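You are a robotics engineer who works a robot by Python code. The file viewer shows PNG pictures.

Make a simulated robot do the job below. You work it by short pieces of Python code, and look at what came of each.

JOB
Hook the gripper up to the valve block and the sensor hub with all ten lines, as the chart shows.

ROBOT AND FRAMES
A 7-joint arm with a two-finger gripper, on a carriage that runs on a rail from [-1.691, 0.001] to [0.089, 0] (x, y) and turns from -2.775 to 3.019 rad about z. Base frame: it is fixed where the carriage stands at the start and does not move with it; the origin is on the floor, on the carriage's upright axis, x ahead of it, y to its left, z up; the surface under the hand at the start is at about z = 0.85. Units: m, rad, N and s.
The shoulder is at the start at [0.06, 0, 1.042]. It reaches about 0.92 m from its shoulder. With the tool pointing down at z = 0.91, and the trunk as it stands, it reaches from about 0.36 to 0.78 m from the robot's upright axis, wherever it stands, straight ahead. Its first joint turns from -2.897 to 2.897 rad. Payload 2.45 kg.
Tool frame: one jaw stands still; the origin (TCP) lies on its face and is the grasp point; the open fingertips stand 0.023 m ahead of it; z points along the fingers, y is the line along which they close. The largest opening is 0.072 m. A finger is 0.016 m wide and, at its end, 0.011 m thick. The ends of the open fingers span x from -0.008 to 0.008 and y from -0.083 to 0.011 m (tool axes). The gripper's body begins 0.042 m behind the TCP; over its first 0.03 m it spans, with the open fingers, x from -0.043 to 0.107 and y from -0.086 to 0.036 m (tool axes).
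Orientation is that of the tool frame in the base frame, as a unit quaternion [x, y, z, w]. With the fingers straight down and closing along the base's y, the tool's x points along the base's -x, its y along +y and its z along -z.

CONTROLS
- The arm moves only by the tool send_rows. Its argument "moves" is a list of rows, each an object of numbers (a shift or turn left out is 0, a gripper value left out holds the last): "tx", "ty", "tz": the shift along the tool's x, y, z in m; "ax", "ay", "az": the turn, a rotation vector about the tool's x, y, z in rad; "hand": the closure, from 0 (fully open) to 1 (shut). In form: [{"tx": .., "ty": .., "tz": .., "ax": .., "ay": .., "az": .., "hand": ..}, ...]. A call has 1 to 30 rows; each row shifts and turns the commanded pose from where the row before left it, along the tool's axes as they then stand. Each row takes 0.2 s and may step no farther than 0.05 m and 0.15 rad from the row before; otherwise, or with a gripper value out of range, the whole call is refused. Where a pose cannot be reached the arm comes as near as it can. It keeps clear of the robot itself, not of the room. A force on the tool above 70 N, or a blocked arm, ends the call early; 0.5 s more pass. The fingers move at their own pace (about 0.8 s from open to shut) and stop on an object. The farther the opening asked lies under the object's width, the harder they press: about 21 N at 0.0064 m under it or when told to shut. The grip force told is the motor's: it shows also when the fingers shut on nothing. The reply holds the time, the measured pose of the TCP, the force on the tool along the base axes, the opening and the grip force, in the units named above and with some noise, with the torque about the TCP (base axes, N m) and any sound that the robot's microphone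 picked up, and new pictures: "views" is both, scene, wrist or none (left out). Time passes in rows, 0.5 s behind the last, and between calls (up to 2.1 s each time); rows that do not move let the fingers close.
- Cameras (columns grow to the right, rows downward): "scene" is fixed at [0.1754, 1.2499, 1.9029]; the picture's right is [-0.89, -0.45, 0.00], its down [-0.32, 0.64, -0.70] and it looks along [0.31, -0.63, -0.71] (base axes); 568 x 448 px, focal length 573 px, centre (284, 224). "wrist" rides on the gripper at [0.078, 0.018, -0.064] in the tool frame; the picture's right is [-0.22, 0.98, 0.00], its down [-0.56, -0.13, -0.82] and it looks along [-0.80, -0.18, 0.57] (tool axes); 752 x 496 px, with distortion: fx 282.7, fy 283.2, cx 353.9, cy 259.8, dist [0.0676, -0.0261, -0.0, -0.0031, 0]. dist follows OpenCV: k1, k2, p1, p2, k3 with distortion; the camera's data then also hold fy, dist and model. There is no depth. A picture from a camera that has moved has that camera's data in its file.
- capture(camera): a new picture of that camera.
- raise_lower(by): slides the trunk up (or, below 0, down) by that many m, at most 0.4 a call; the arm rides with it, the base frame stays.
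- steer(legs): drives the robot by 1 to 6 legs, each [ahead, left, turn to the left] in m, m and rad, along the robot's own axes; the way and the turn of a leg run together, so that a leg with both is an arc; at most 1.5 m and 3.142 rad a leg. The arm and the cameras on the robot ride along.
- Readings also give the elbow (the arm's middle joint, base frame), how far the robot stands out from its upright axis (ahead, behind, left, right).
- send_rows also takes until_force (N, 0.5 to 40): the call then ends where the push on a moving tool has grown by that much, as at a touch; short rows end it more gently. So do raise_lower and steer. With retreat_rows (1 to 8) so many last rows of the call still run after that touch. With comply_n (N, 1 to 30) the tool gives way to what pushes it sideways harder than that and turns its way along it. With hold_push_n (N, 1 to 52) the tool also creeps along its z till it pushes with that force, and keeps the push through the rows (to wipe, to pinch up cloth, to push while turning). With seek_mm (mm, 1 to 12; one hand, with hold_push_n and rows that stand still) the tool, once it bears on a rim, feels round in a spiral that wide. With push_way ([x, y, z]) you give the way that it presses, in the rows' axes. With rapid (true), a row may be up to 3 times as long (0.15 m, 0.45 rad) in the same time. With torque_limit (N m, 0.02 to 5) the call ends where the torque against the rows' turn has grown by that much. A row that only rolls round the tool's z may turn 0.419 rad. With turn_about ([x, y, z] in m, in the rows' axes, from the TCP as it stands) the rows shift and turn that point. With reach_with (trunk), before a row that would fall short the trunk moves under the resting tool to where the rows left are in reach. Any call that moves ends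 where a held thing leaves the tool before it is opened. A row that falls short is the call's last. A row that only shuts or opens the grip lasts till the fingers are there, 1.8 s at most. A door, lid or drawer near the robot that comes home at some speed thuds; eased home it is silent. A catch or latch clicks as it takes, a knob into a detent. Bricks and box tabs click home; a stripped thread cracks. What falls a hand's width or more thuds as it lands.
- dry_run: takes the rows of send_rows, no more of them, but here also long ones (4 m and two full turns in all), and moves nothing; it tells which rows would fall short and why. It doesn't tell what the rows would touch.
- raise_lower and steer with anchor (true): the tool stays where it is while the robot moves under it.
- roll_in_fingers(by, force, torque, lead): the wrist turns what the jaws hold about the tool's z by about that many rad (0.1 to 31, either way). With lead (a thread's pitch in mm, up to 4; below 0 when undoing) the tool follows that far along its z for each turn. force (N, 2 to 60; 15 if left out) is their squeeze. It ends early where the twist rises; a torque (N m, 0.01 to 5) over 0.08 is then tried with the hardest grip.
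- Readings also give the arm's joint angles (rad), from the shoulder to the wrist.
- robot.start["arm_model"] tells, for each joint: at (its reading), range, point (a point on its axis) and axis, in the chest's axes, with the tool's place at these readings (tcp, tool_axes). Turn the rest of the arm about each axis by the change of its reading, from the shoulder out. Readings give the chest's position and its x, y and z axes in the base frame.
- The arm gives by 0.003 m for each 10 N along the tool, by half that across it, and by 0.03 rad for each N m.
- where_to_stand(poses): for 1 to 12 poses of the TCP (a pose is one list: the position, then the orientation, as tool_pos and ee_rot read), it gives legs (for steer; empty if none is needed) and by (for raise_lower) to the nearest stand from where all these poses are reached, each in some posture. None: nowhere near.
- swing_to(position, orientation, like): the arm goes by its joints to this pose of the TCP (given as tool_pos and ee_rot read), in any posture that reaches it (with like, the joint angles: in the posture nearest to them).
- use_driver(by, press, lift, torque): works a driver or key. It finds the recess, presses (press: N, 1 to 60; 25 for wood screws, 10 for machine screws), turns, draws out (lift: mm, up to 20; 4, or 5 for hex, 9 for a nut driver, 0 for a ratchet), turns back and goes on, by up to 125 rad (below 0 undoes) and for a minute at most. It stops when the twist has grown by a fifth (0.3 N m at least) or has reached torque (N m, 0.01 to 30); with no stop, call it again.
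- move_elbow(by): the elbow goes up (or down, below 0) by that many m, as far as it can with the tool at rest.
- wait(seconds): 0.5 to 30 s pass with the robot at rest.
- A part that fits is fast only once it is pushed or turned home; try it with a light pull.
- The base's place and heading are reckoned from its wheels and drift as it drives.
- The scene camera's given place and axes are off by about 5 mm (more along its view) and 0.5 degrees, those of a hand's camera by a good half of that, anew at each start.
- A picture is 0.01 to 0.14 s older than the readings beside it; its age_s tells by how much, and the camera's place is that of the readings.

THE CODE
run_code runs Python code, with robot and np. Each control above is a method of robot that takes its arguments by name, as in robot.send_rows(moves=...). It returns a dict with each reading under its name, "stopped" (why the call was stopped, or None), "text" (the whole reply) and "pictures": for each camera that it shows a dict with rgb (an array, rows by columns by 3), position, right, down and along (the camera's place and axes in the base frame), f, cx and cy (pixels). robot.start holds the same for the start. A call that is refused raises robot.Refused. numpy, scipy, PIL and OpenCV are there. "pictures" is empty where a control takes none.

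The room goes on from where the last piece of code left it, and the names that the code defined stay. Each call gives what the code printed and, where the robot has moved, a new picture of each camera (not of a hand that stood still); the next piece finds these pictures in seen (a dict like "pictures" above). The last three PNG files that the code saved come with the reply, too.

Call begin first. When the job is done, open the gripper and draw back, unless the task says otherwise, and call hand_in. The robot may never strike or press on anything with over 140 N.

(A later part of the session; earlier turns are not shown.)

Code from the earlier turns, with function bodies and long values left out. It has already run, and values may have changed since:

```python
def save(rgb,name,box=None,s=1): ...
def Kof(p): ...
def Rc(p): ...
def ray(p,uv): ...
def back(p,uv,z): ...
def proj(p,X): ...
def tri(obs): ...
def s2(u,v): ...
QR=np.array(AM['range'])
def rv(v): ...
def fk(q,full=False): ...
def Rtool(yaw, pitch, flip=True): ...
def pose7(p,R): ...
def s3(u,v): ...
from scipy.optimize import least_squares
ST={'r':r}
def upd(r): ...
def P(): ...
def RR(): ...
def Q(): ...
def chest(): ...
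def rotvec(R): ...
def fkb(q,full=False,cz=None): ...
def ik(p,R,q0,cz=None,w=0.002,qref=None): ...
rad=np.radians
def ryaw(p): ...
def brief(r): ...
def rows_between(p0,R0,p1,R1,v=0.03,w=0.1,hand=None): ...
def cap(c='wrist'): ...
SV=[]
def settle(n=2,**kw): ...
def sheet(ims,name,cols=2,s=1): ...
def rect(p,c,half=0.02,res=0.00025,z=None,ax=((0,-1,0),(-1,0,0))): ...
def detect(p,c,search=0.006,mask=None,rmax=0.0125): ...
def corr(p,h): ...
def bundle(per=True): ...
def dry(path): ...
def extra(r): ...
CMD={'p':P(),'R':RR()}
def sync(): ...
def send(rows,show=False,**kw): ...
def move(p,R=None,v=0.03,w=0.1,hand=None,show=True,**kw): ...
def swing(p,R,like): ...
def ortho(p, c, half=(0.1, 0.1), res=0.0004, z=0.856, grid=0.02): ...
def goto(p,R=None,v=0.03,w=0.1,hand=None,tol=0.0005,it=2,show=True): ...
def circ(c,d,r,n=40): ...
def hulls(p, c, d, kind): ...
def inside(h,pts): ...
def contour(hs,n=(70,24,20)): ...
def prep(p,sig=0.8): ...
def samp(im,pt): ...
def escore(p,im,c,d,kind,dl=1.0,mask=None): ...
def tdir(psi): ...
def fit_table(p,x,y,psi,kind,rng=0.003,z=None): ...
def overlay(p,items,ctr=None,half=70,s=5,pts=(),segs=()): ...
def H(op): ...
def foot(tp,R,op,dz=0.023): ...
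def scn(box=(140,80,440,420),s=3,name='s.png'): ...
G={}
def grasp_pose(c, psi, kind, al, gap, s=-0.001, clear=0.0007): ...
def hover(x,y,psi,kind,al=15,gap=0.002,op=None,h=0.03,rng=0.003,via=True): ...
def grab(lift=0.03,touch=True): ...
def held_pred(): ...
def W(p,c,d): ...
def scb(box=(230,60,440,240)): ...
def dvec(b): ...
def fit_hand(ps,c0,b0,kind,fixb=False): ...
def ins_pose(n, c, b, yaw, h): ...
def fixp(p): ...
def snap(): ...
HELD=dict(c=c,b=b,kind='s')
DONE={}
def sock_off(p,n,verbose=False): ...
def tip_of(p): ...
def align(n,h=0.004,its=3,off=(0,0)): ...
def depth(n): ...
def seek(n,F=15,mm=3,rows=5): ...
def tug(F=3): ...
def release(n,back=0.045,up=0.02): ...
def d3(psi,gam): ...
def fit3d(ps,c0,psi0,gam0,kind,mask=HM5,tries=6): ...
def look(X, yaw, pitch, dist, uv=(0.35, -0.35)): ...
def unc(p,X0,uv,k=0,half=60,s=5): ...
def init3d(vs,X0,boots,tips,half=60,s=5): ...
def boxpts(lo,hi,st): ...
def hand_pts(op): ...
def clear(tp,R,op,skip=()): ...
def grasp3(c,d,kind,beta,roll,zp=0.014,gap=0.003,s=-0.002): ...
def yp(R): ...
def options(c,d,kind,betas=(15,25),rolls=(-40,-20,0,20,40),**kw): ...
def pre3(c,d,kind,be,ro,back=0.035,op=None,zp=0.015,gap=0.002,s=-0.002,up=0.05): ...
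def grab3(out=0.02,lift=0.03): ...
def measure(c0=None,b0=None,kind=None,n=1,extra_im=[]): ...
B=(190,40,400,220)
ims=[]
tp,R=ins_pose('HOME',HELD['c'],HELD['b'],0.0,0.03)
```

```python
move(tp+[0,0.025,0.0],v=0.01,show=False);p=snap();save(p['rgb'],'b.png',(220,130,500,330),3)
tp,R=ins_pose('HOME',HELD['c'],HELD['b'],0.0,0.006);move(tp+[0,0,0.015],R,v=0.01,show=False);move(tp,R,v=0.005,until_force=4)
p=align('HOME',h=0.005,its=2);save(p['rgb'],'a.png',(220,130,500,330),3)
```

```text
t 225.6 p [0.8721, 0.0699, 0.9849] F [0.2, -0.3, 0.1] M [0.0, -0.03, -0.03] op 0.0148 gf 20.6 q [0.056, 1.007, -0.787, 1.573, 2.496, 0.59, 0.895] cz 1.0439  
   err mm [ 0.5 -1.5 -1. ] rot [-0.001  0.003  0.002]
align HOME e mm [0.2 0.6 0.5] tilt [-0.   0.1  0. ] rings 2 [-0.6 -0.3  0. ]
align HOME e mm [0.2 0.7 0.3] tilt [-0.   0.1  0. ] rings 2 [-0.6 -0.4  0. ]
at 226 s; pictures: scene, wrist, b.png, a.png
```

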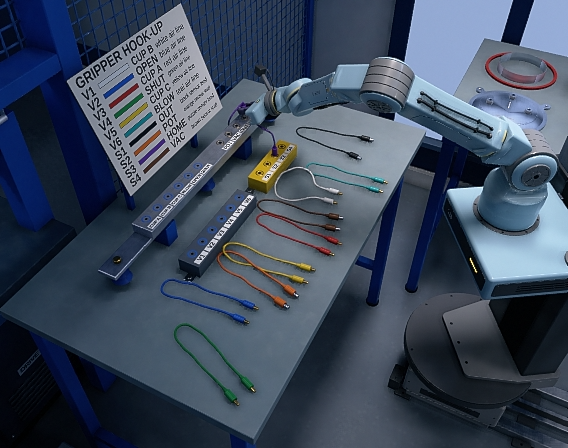

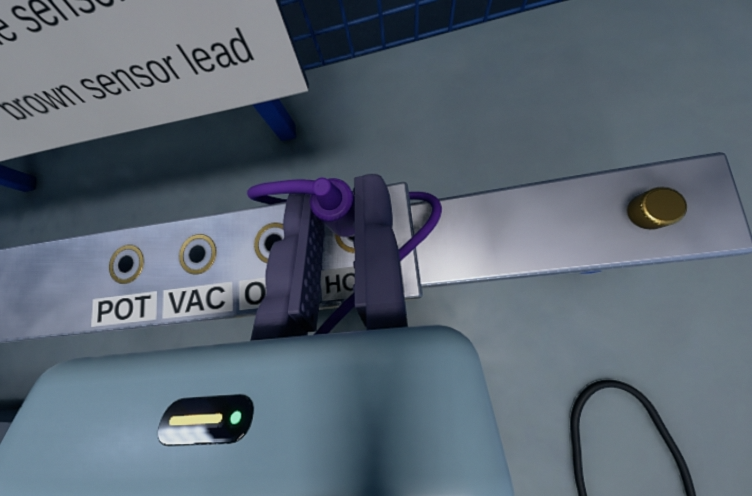

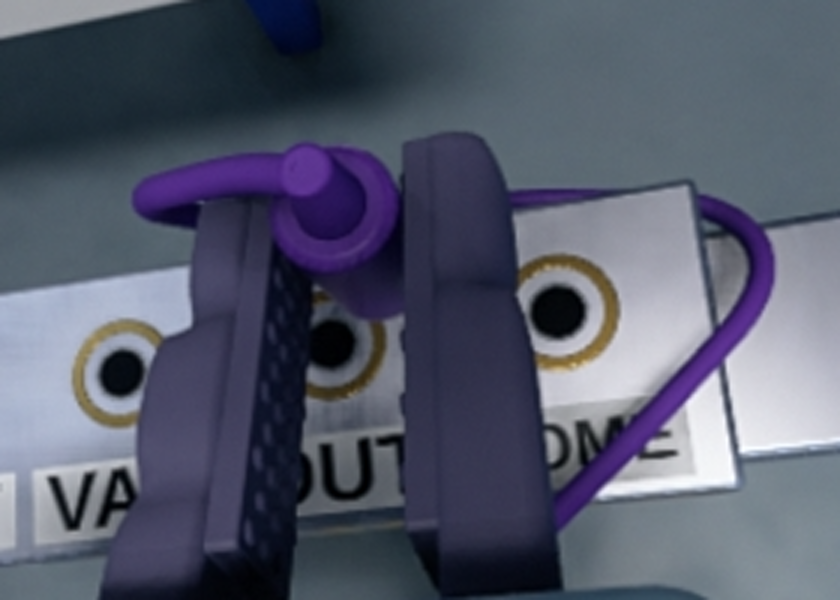

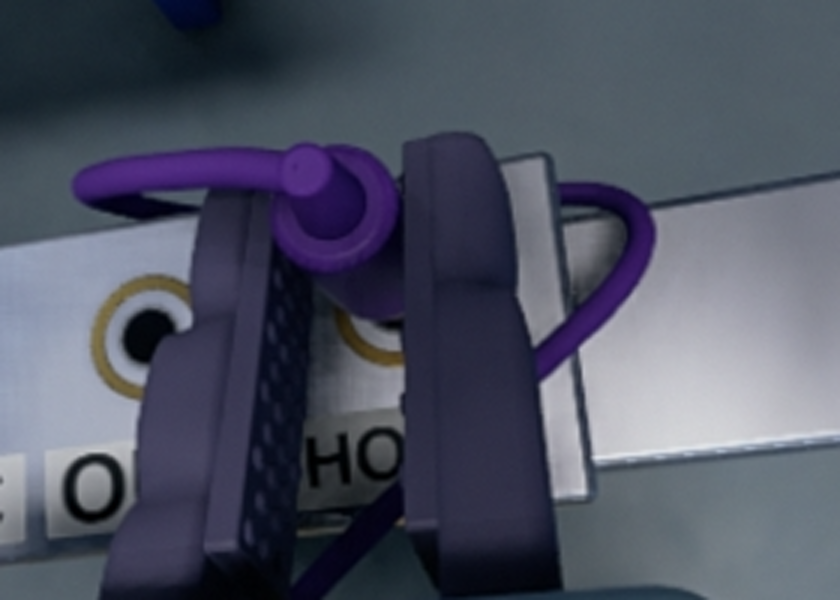

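```python
def insert(n,F=15,mm=3):
    r=move(CMD['p']+[0,0,-0.019],v=0.002,until_force=4,show=False);t=r['text'];d0=depth(n)
    d1=seek(n,F,mm);t+=ST['r']['text']
    print('SNAP' if 'snap' in t or 'click' in t else 'no snap heard','depth',round(d1*1000,1))
    save(SV[-1]['rgb'],'a.png',(220,130,500,330),3)
    return ('snap' in t or 'click' in t)
ok=insert('HOME')
```

```text
>> stopped in row 6: the force on the tool changed by as much as was asked; the commanded pose now lies on the row's line, as far along as the tool got
t 228.0 p [0.8713, 0.0713, 0.9821] F [0.4, -0.2, 0.0] M [0.0, 0.03, 0.0] op 0.0148 gf 21.5 q [0.052, 1.016, -0.789, 1.573, 2.503, 0.595, 0.892] cz 1.0439 STOP: stopped in row 6: the force on the tool changed by as much as was asked; the commanded pose now lies on the row's line, as far along as the tool got
   tip rel mm [-0.   0.7  1.5] F [0.4, -0.2, 0.0] op 0.0148
   >> the tool went since the first touch: [-0.0009, -0.0006, -0.0086]
   >> heard: snap
   >> stopped in row 5: it sank and bears again, or is held from two sides; the commanded pose is now the measured one
t 231.4 p [0.8695, 0.0699, 0.9702] F [-1.5, -1.3, 1.7] M [-0.06, -0.02, 0.03] op 0.0148 gf 21.4 q [0.042, 1.052, -0.812, 1.59, 2.555, 0.672, 0.853] cz 1.0432 STOP: stopped in row 5: it sank and bears again, or is held from two sides; the commanded pose is now the measured one
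   moved mm [ -1.8  -1.4 -11.9]
   tip rel mm [-0.2 -1.5 -8.1] F [-1.5, -1.3, 1.7] op 0.0148
SNAP depth 8.1
at 231 s; pictures: scene, wrist, a.png
```

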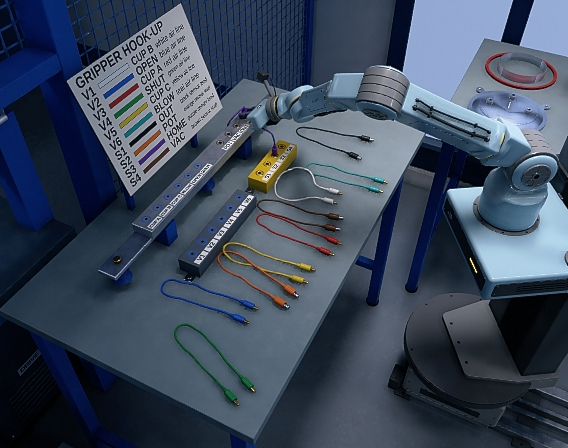

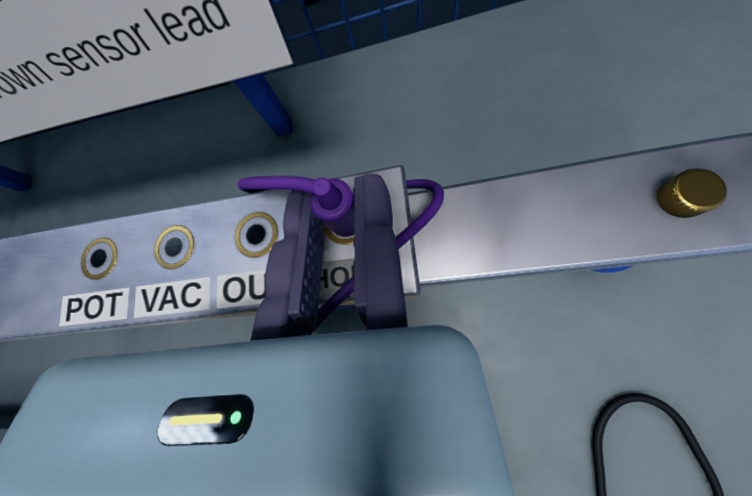

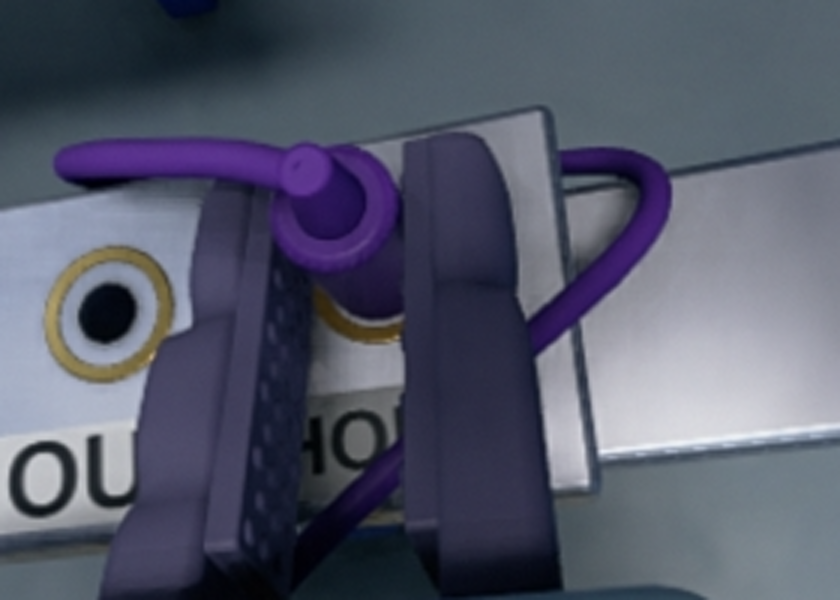

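```python
tug();release('HOME');DONE['HOME']='purple'
p1=snap()
move([0.74,0.10,1.06],Rtool(0.1,rad(30)),hand=H(0.05));p2=snap()
save(p1['rgb'],'a.png',(150,50,600,350),2.5);scn((190,70,400,230),5);
```

```text
>> stopped in row 5: the force on the tool changed by as much as was asked; the commanded pose now lies on the row's line, as far along as the tool got
t 233.1 p [0.8697, 0.07, 0.9703] F [-0.8, -0.2, -0.4] M [-0.06, 0.03, 0.03] op 0.0148 gf 21.2 q [0.044, 1.049, -0.808, 1.588, 2.546, 0.661, 0.859] cz 1.0434 STOP: stopped in row 5: the force on the tool changed by as much as was asked; the commanded pose now lies on the row's line, as far along as the tool got
   tug: rose mm 0.1 F [-0.8, -0.2, -0.4] held
t 237.1 p [0.8288, 0.0658, 1.0094] F [0.4, -0.5, 0.8] M [-0.01, 0.02, 0.01] op 0.0215 gf 0.2 q [-0.017, 0.925, -0.848, 1.756, 2.512, 0.719, 0.805] cz 1.0434  
   err mm [ 0.1 -0.6  0.7] rot [-0.     0.007  0.004]
t 238.4 p [0.7399, 0.1009, 1.0595] F [0.2, -0.4, -0.9] M [0.02, 0.02, -0.02] op 0.0492 gf 0.0 q [-0.161, 0.644, -0.864, 2.011, 2.353, 0.639, 0.77] cz 1.0426  
   err mm [-0.1  0.9 -0.5] rot [-0.002  0.008  0.006]
at 238 s; pictures: scene, wrist, a.png, s.png
```

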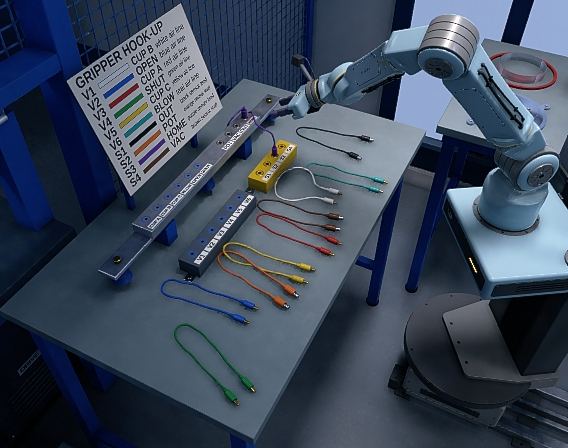

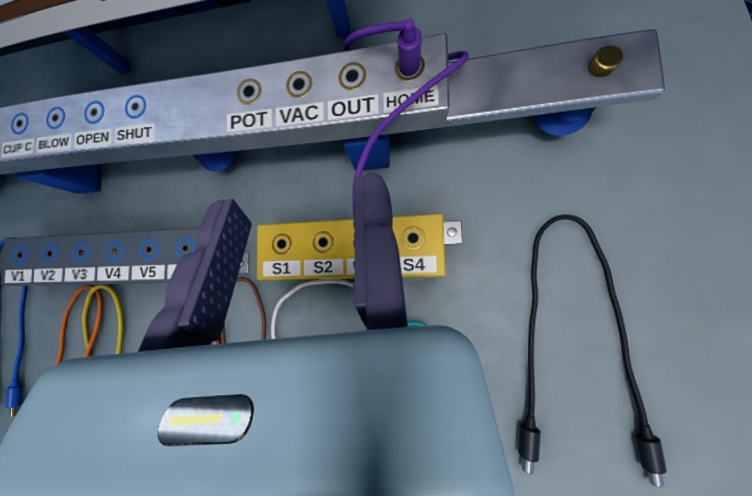

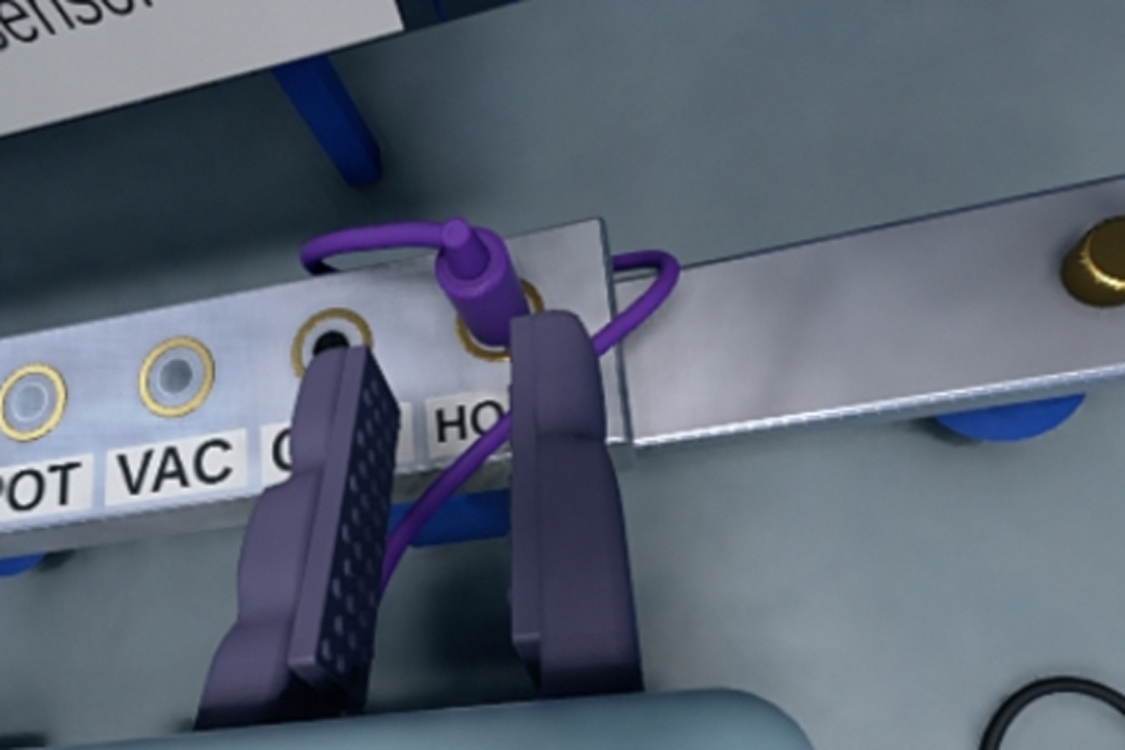

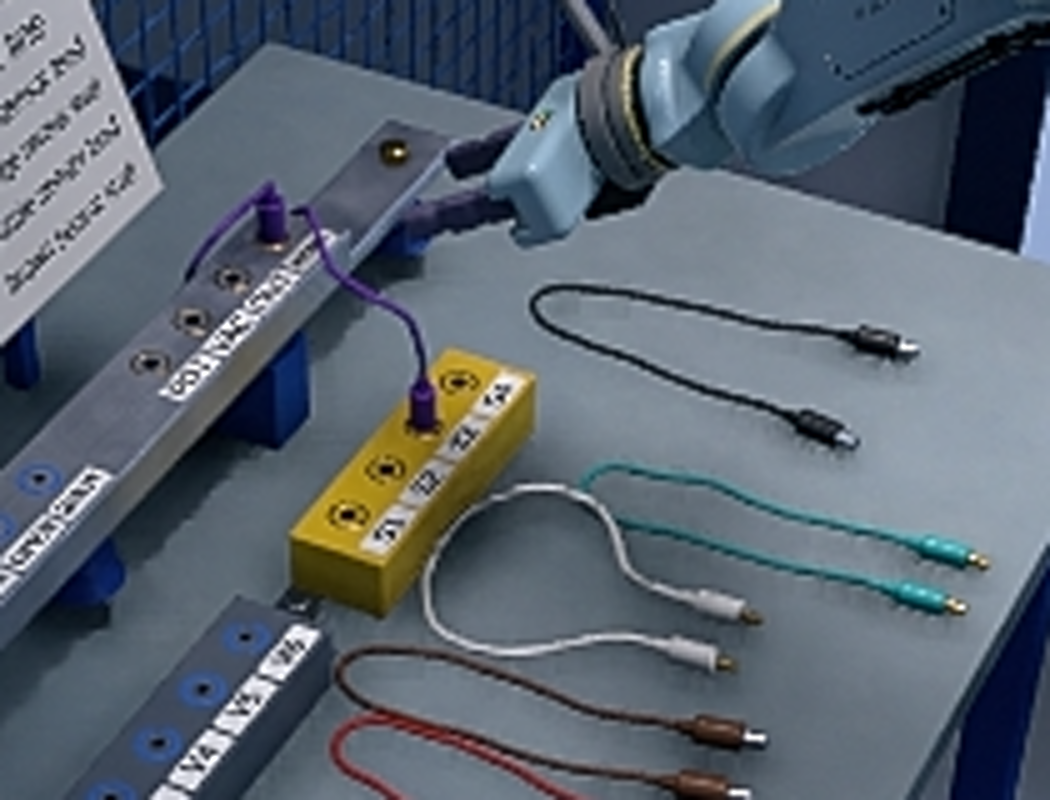

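```python
goto([0.60,0.28,1.0],Rtool(0.1,rad(50)),it=0,hand=H(0.05));pa=snap()
save(ortho(pa,(0.61,0.29),(0.14,0.14),0.0003),'a.png')
goto([0.60,0.47,1.0],Rtool(0.2,rad(50)),it=0);pb=snap()
save(ortho(pb,(0.61,0.50),(0.14,0.16),0.0003),'b.png')
```

```text
t 240.4 p [0.6012, 0.2799, 1.0001] F [-0.2, 0.7, 0.2] M [0.02, 0.01, 0.0] op 0.0492 gf 0.1 q [-0.586, 0.569, -0.749, 2.119, 2.524, 0.077, 1.129] cz 1.0427  
   err mm [ 1.2 -0.1  0.1] rot [-0.001  0.009  0.006]
t 242.2 p [0.6022, 0.4684, 1.0007] F [0.2, -0.2, -0.6] M [0.0, -0.01, -0.03] op 0.0492 gf 0.0 q [-0.496, 0.696, -0.321, 1.665, 2.487, -0.387, 1.454] cz 1.0426  
   err mm [ 2.2 -1.6  0.7] rot [-0.009  0.003  0.005]
at 242 s; pictures: scene, wrist, a.png, b.png
```

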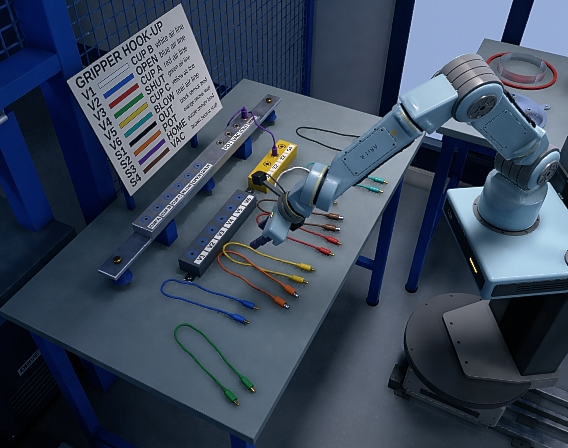

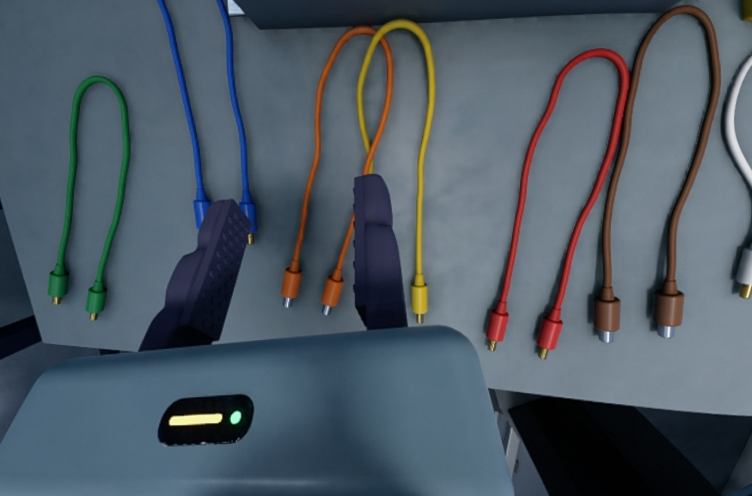

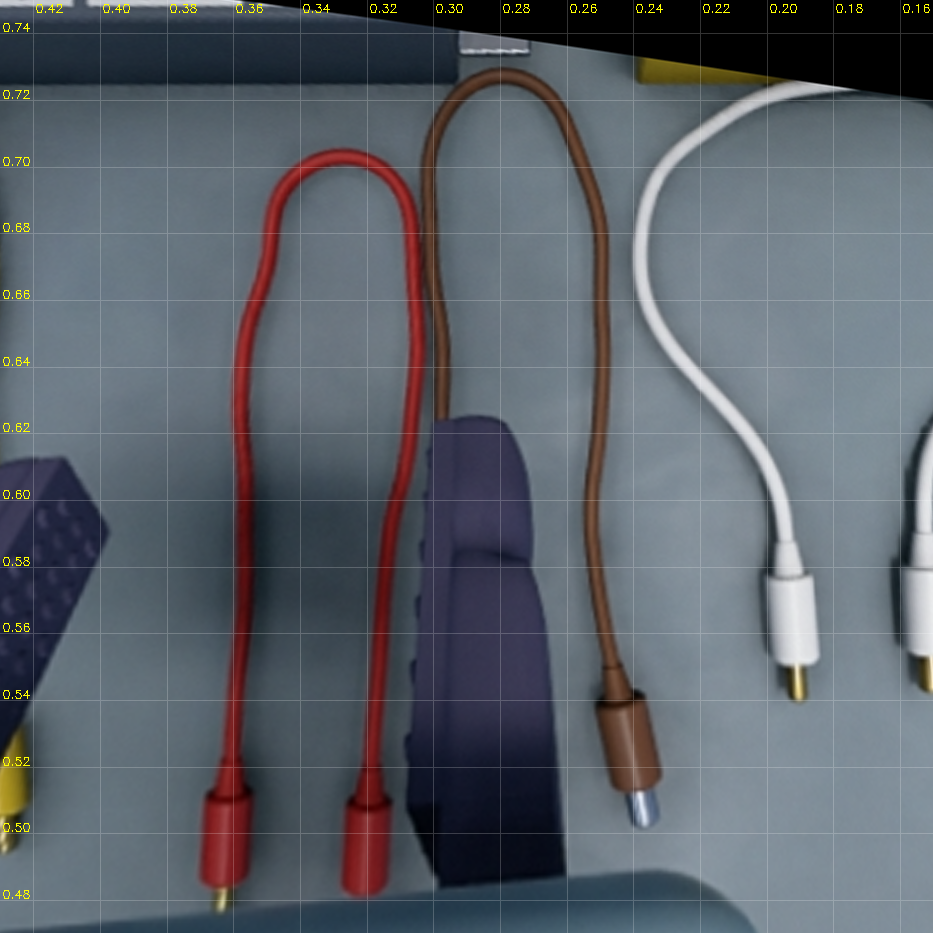

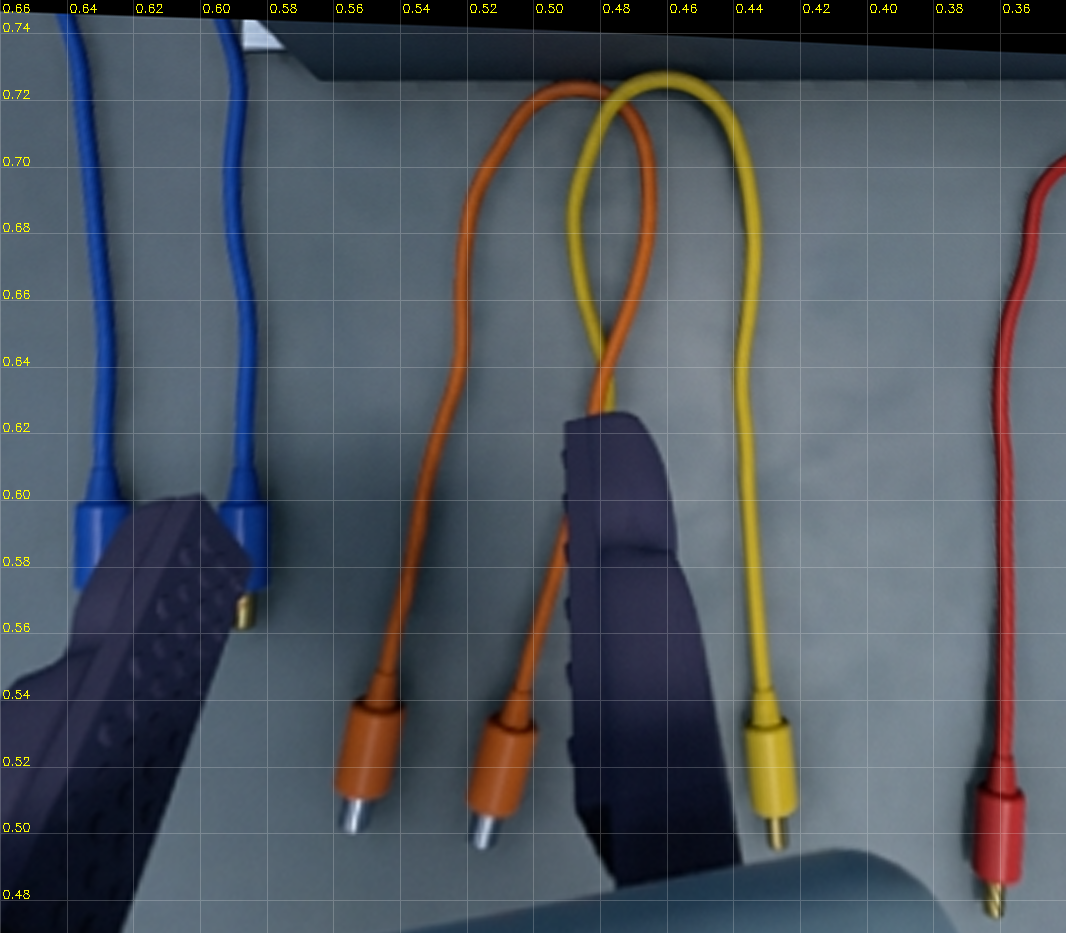

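```python
def best_q(p,R,q3=-1.1,cz=None):
    out=[]
    for q0 in ([-0.3,1.0,q3,1.8,0.6,1.3,2.0],[-0.3,1.0,q3,1.8,2.3,1.0,0.9],[-0.3,1.2,q3,1.0,1.5,1.0,1.5]):
        q0=np.array(q0)
        def f(q):
            pp,Rq=fkb(q,cz=cz)
            return np.r_[pp-p,0.2*rotvec(R.T@Rq),0.002*(q[2]-q3),0.01*np.maximum(0,np.abs(q[[4,6]])-2.6)]
        lo=QR[:,0].copy();lo[5]=0.05;lo[3]=0.22
        s=least_squares(f,q0,bounds=(lo,QR[:,1]),max_nfev=100);out.append((s.cost,s.x,np.linalg.norm(f(s.x)[:6])))
    out.sort(key=lambda a:a[0]);return out[0][1],out[0][2]
def repost(p,R,q3=-1.1):
    p=np.array(p,float);q,e=best_q(p,R,q3);q0=Q();m=[]
    for s in np.linspace(0,1,12):
        pp,Rq,pts,_=fkb(q0*(1-s)+q*s,True);m.append(clear(pp,Rq,ST['r']['opening'])[0])
    print('q',q.round(2),'res',round(e,4),'path clearance',min(m),'elbow',pts[3].round(2))
    if e<0.002 and min(m)[0]>25: return swing(p,R,q)
    print('NOT SWUNG')
f=fit_table(pa,0.527,0.2415,rad(9),'s');print(f)
repost([0.535,0.23,1.0],Rtool(f[1],rad(100)))
hover(f[0][0],f[0][1],f[1],'s')
```

```text
(array([0.5291, 0.2417, 0.8575]), np.float64(0.2485737226716529), np.float64(6.843655109405518))
q [-0.6   0.76 -1.1   1.89  0.31  1.39  2.27] res 0.0 path clearance (108.4, 'fix', 'table') elbow [0.28 0.29 1.33]
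t 246.4 p [0.5364, 0.2298, 0.9995] F [-0.2, 0.5, -0.3] M [-0.01, -0.01, 0.01] op 0.0492 gf 0.1 q [-0.592, 0.752, -1.089, 1.892, 0.316, 1.372, 2.274] cz 1.0431  
fit [0.5268 0.2415 0.8575] 12.4 score 5.43 shift [-2.3 -0.2] q [-0.469  0.932 -0.958  1.89   0.456  1.304  2.201]
at 248 s; pictures: scene, wrist, a.png
```

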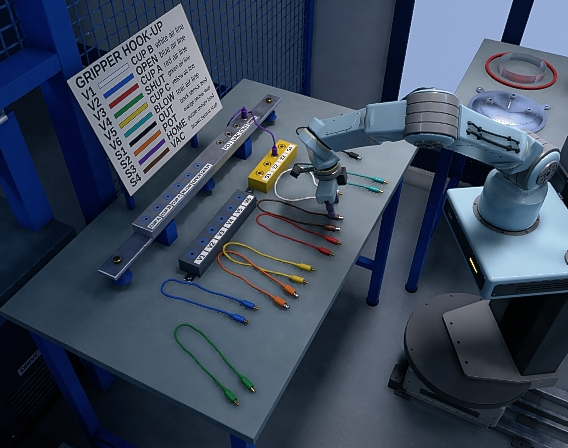

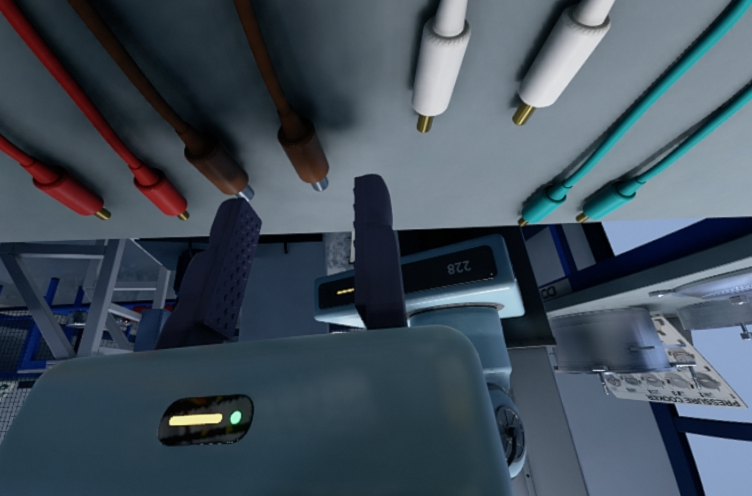

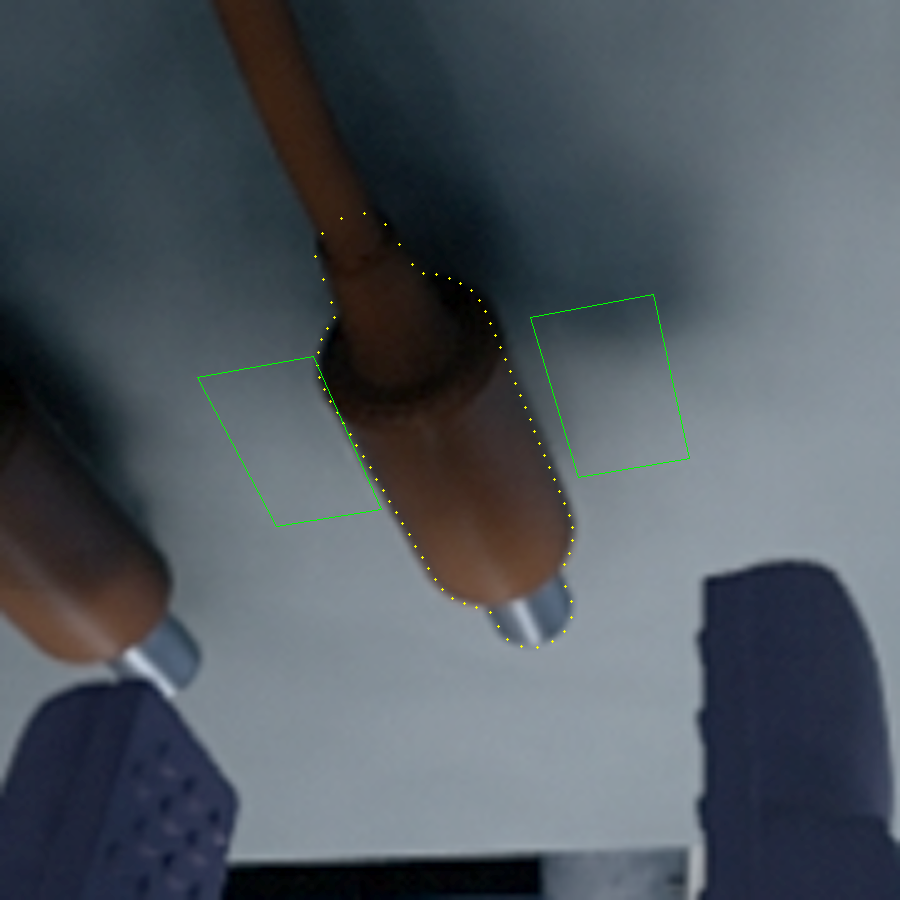

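```python
def pick():
    if not grab(): return False
    c,d=held_pred();c[1]+=0.0008
    measure(c,np.arcsin(d[2]),G['kind']);return True
B=(200,0,440,300);ims=[]
if pick():
    for pp,pit in [([0.52,0.22,1.0],90),([0.50,0.21,1.12],75),([0.50,0.20,1.25],60)]:
        move(pp,Rtool(0.1,rad(pit)),v=0.015,w=0.06,show=False);ims.append(scb(B))
    brief(ST['r']);sheet(ims,'b.png',cols=3,s=2.2)
```

```text
>> stopped in row 8: the force on the tool changed by as much as was asked; the commanded pose now lies on the row's line, as far along as the tool got
t 252.2 p [0.5322, 0.2327, 0.8769] F [0.4, -1.2, 0.0] M [0.01, 0.01, -0.03] op 0.0198 gf 0.0 q [-0.483, 0.988, -0.93, 1.908, 0.55, 1.26, 2.22] cz 1.0431 STOP: stopped in row 8: the force on the tool changed by as much as was asked; the commanded pose now lies on the row's line, as far along as the tool got
touch dz mm 1.3 xy err [-2.4 -0.7]
t 252.8 p [0.5322, 0.2328, 0.8769] F [0.2, 0.2, -0.8] M [0.0, 0.0, -0.01] op 0.0151 gf 20.6 q [-0.483, 0.988, -0.93, 1.908, 0.55, 1.26, 2.22] cz 1.0431  
t 254.0 p [0.5328, 0.2326, 0.9059] F [0.4, -0.3, -1.0] M [0.03, 0.01, 0.01] op 0.0151 gf 20.8 q [-0.503, 0.934, -0.965, 1.902, 0.476, 1.307, 2.238] cz 1.0431  
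   err mm [ 0.6 -0.1 -1. ] rot [0. 0. 0.]
in hand [ 2.6 -6.7 15.4] 17.0 score 6.88 prior [ 1.7 -6.8 19.6] 14.8 tip [-21.3  -6.7  22.7]
t 261.1 p [0.5006, 0.2005, 1.2467] F [-0.5, -0.4, -0.6] M [0.03, 0.07, 0.0] op 0.0151 gf 20.4 q [-1.408, 0.552, -2.042, 1.941, 0.33, 1.154, 2.513] cz 1.0429
at 261 s; pictures: scene, wrist, a.png, b.png
```

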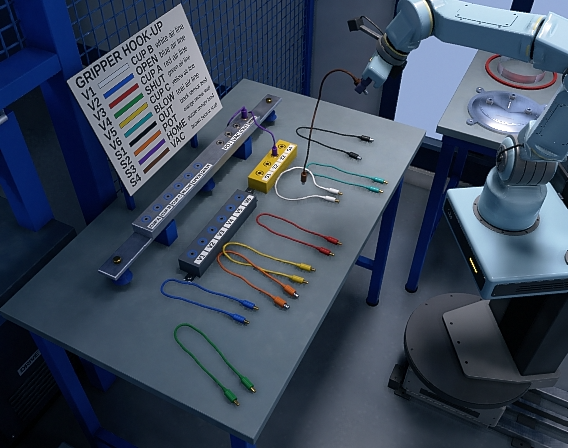

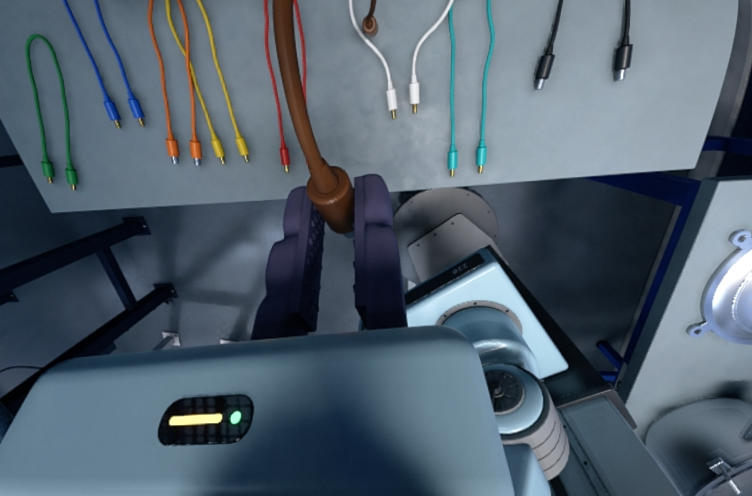

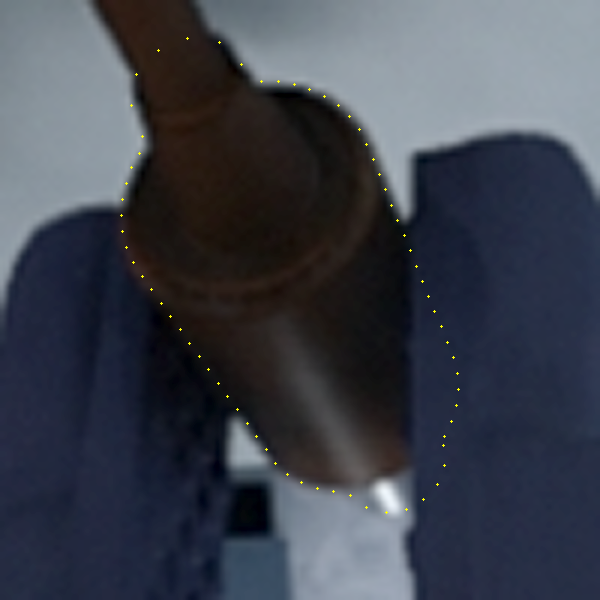

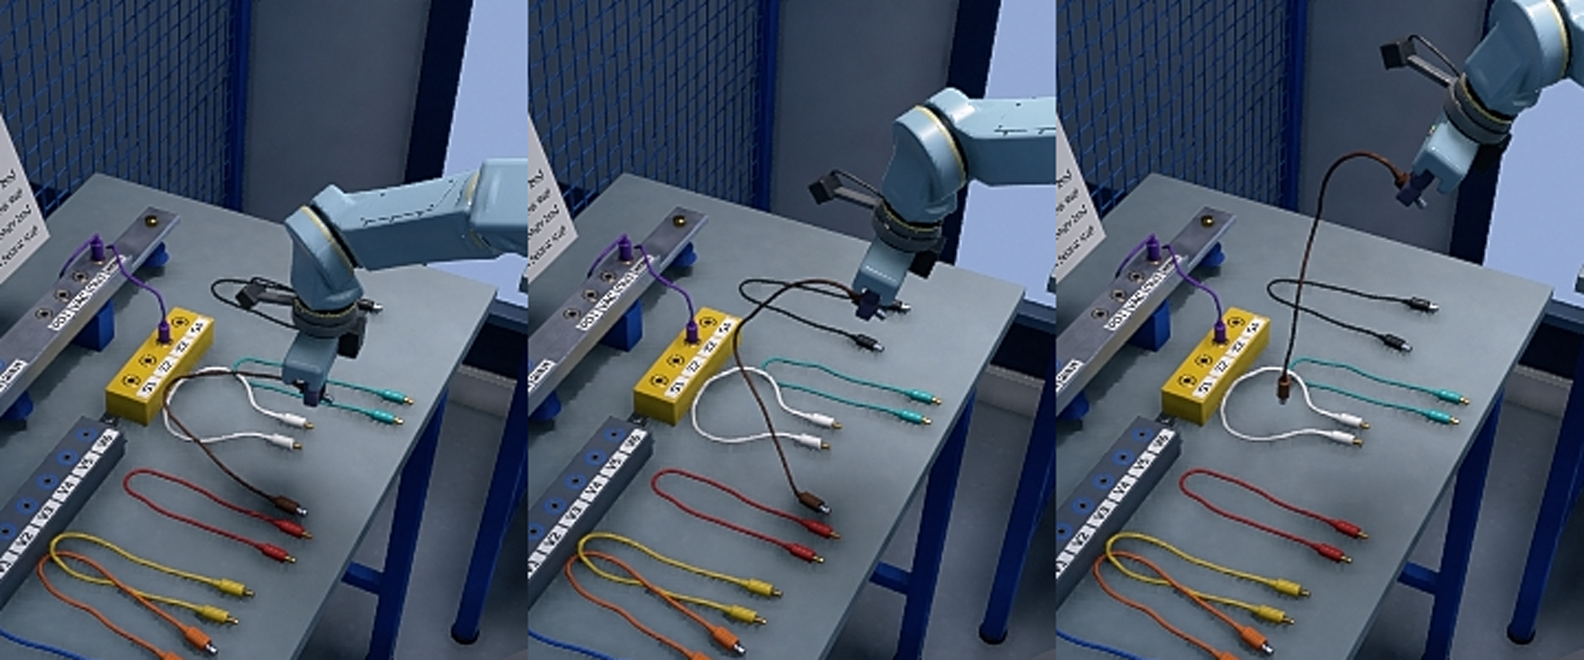

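```python
p=snap();s=cap('scene')
X,e=tri([(p,(370,25)),(s,(304,175))]);print(X,e,X-P())
B=(200,40,420,240);ims=[]
for pp,pit in [([0.54,0.14,1.23],55),([0.56,0.135,1.18],55),([0.62,0.135,1.13],42),([0.69,0.12,1.09],28),([0.745,0.09,1.05],17)]:
    move(pp,Rtool(0.05,rad(pit)),v=0.007,w=0.04,show=False);ims.append(scb(B))
brief(ST['r']);sheet(ims[1:],'b.png',cols=2,s=2.8)
```

```text
[0.6385 0.2057 0.9199] [array([-0.7, -3.2]), array([1. , 0.4])] [ 0.1379  0.0052 -0.3268]
t 277.6 p [0.7458, 0.0916, 1.047] F [0.2, 0.4, -0.7] M [0.0, 0.01, -0.02] op 0.0151 gf 20.5 q [0.955, 0.658, 0.644, 2.075, 0.555, -0.981, 2.871] cz 1.0445
at 278 s; pictures: scene, wrist, b.png
```

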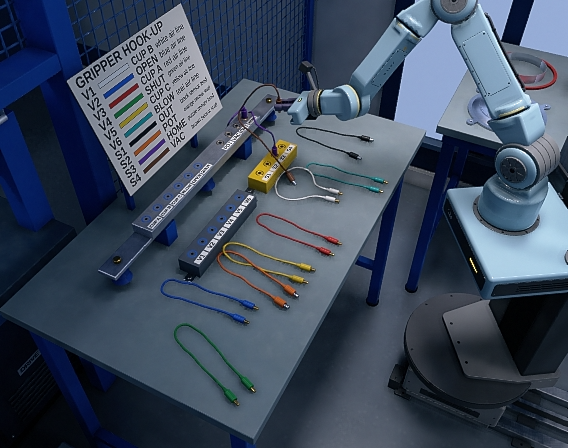

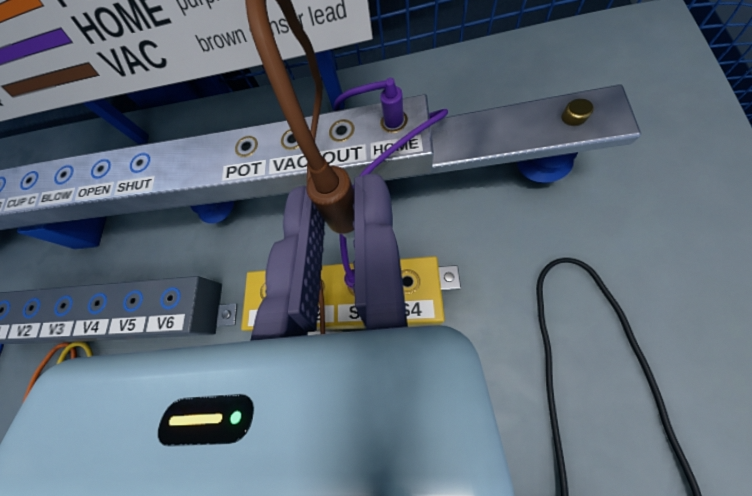

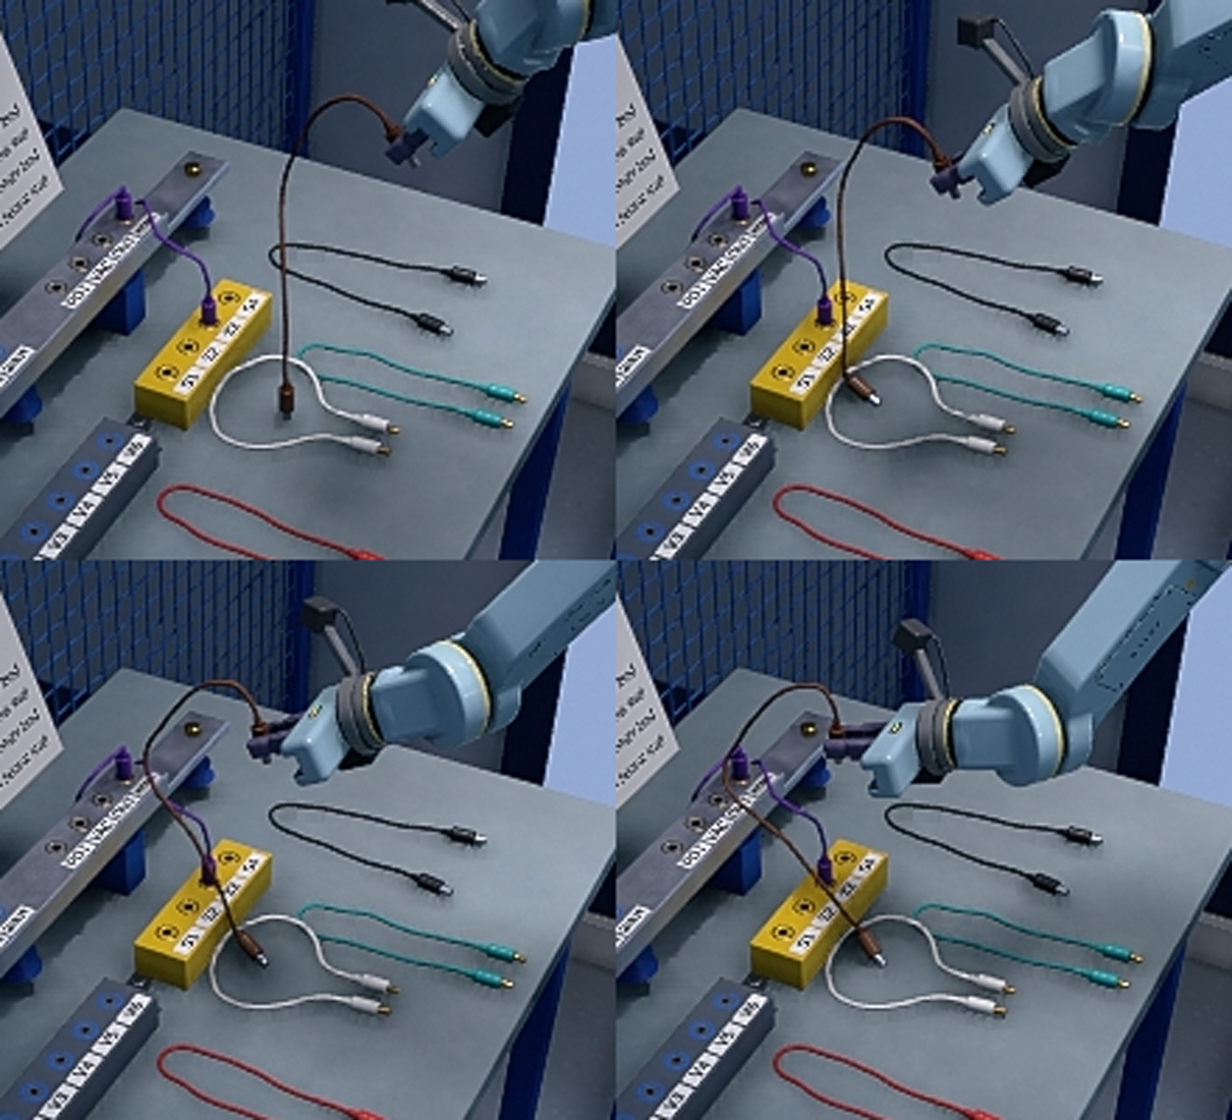

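```python
measure()
def above(n,yaw,h=0.03,v=0.007):
    tp,R=ins_pose(n,HELD['c'],HELD['b'],yaw,h);t2,_=ins_pose(n,HELD['c'],HELD['b'],yaw,-0.014)
    t=dry([(tp,R),(t2,R)]);print(t,clear(t2+[0,0,0.002],R,0.022)[:4])
    if 'every row' in t: move(tp,R,v=v,until_force=6)
    return 'every row' in t
above('S4',0.1)
scn((190,70,400,230),4);
```

```text
in hand [ 2.8 -6.6 15.1] 15.4 score 6.6 prior [ 2.6 -6.7 15.4] 17.0 tip [-21.3  -6.6  21.8]
every row is in reach [(-0.2, 'fix', 'hub'), (-0.2, 'mov', 'hub'), (7.6, 'mov', 'S3'), (22.7, 'slab', 'hub')]
t 282.4 p [0.747, 0.0709, 0.9441] F [0.2, 0.4, -0.8] M [-0.03, 0.01, 0.01] op 0.0151 gf 20.9 q [1.199, 1.079, 0.911, 2.079, 0.429, -1.236, 2.658] cz 1.0443  
   err mm [-2.4  1.2 -1.2] rot [-0.001 -0.007  0.001]
at 282 s; pictures: scene, wrist, a.png, s.png
```

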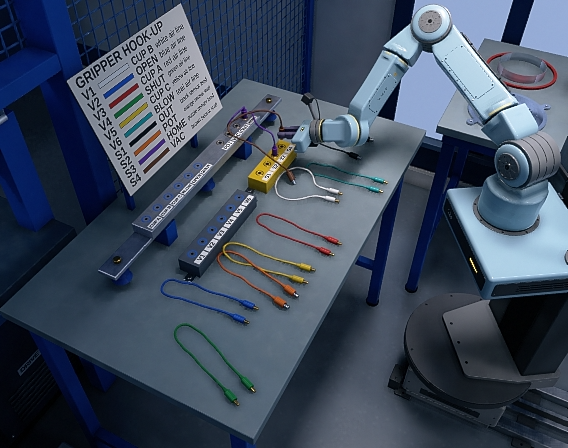

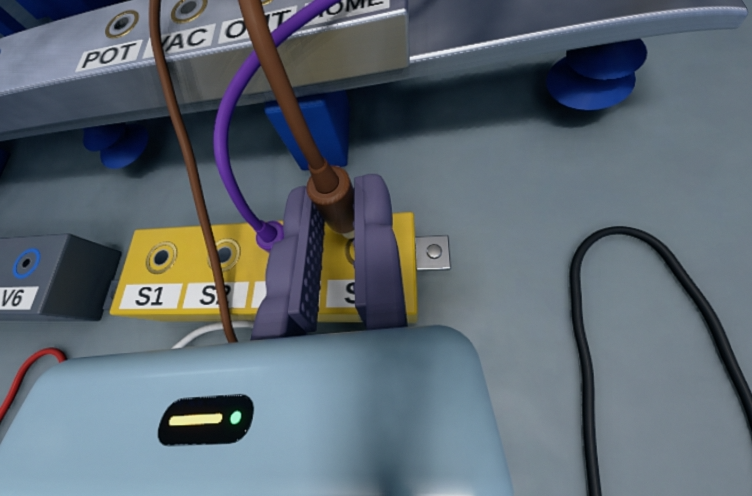

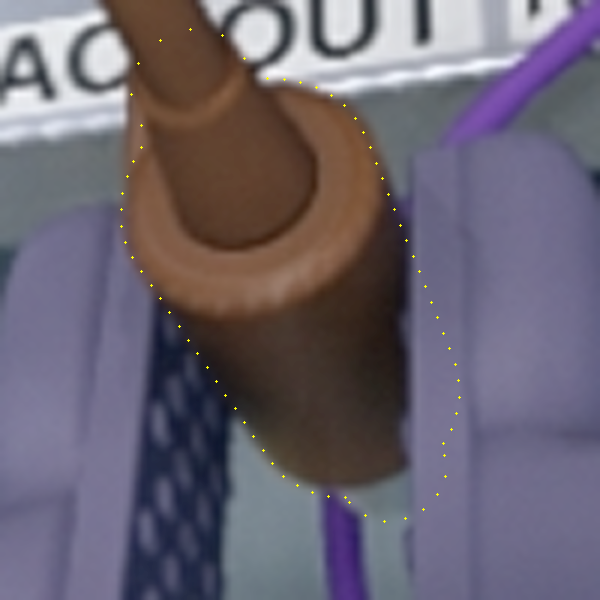

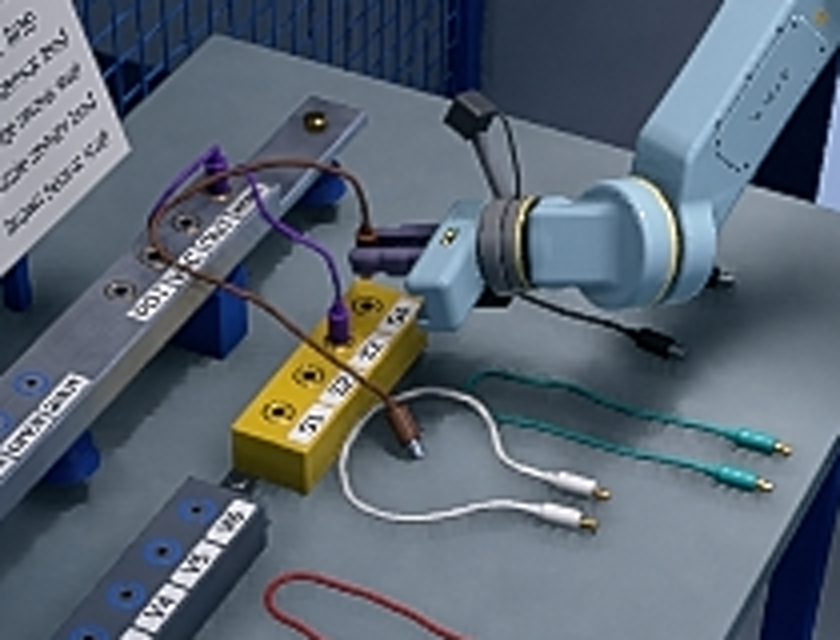

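```python
def plug(n,yaw,off=(-0.0005,-0.001),F=15,mm=3):
    tp,R=ins_pose(n,HELD['c'],HELD['b'],yaw,0.007);r=move(tp,R,v=0.005,until_force=5,show=False)
    if r['stopped']: print('blocked on the way down');depth(n);return False
    o=rv([0,0,yaw])@[off[0],off[1],0]
    align(n,h=0.005,its=2,off=o[:2])
    return insert(n,F,mm)
ok=plug('S4',0.1)
```

```text
align S4 e mm [-0.3 -2.5 -0.1] tilt [ 0.  -0.4  0. ] rings 1 [-0. -1.  0.]
align S4 e mm [ 0.4  1.7 -0.8] tilt [0.2 0.4 0. ] rings 1 [-0.3  0.6  0. ]
   >> stopped in row 4: the force on the tool changed by as much as was asked; the commanded pose now lies on the row's line, as far along as the tool got
t 286.1 p [0.749, 0.0689, 0.9157] F [-0.6, -2.8, 0.1] M [-0.09, 0.0, -0.03] op 0.0144 gf 20.0 q [1.218, 1.18, 0.934, 2.065, 0.398, -1.286, 2.618] cz 1.0439 STOP: stopped in row 4: the force on the tool changed by as much as was asked; the commanded pose now lies on the row's line, as far along as the tool got
   tip rel mm [-1.1 -1.9  0.9] F [-0.6, -2.8, 0.1] op 0.0144
   >> the tool went since the first touch: [-0.0007, -0.0011, -0.0069]
   >> heard: snap
   >> stopped in row 5: it sank and bears again, or is held from two sides; the commanded pose is now the measured one
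t 291.5 p [0.7481, 0.0676, 0.9043] F [-2.4, -1.1, 2.3] M [-0.05, 0.04, 0.01] op 0.0147 gf 20.6 q [1.241, 1.246, 0.941, 2.059, 0.305, -1.325, 2.653] cz 1.0437 STOP: stopped in row 5: it sank and bears again, or is held from two sides; the commanded pose is now the measured one
   moved mm [ -0.9  -1.3 -11.4]
   tip rel mm [ -1.1  -0.1 -10.6] F [-2.4, -1.1, 2.3] op 0.0147
SNAP depth 10.6
at 292 s; pictures: scene, wrist, a.png
```

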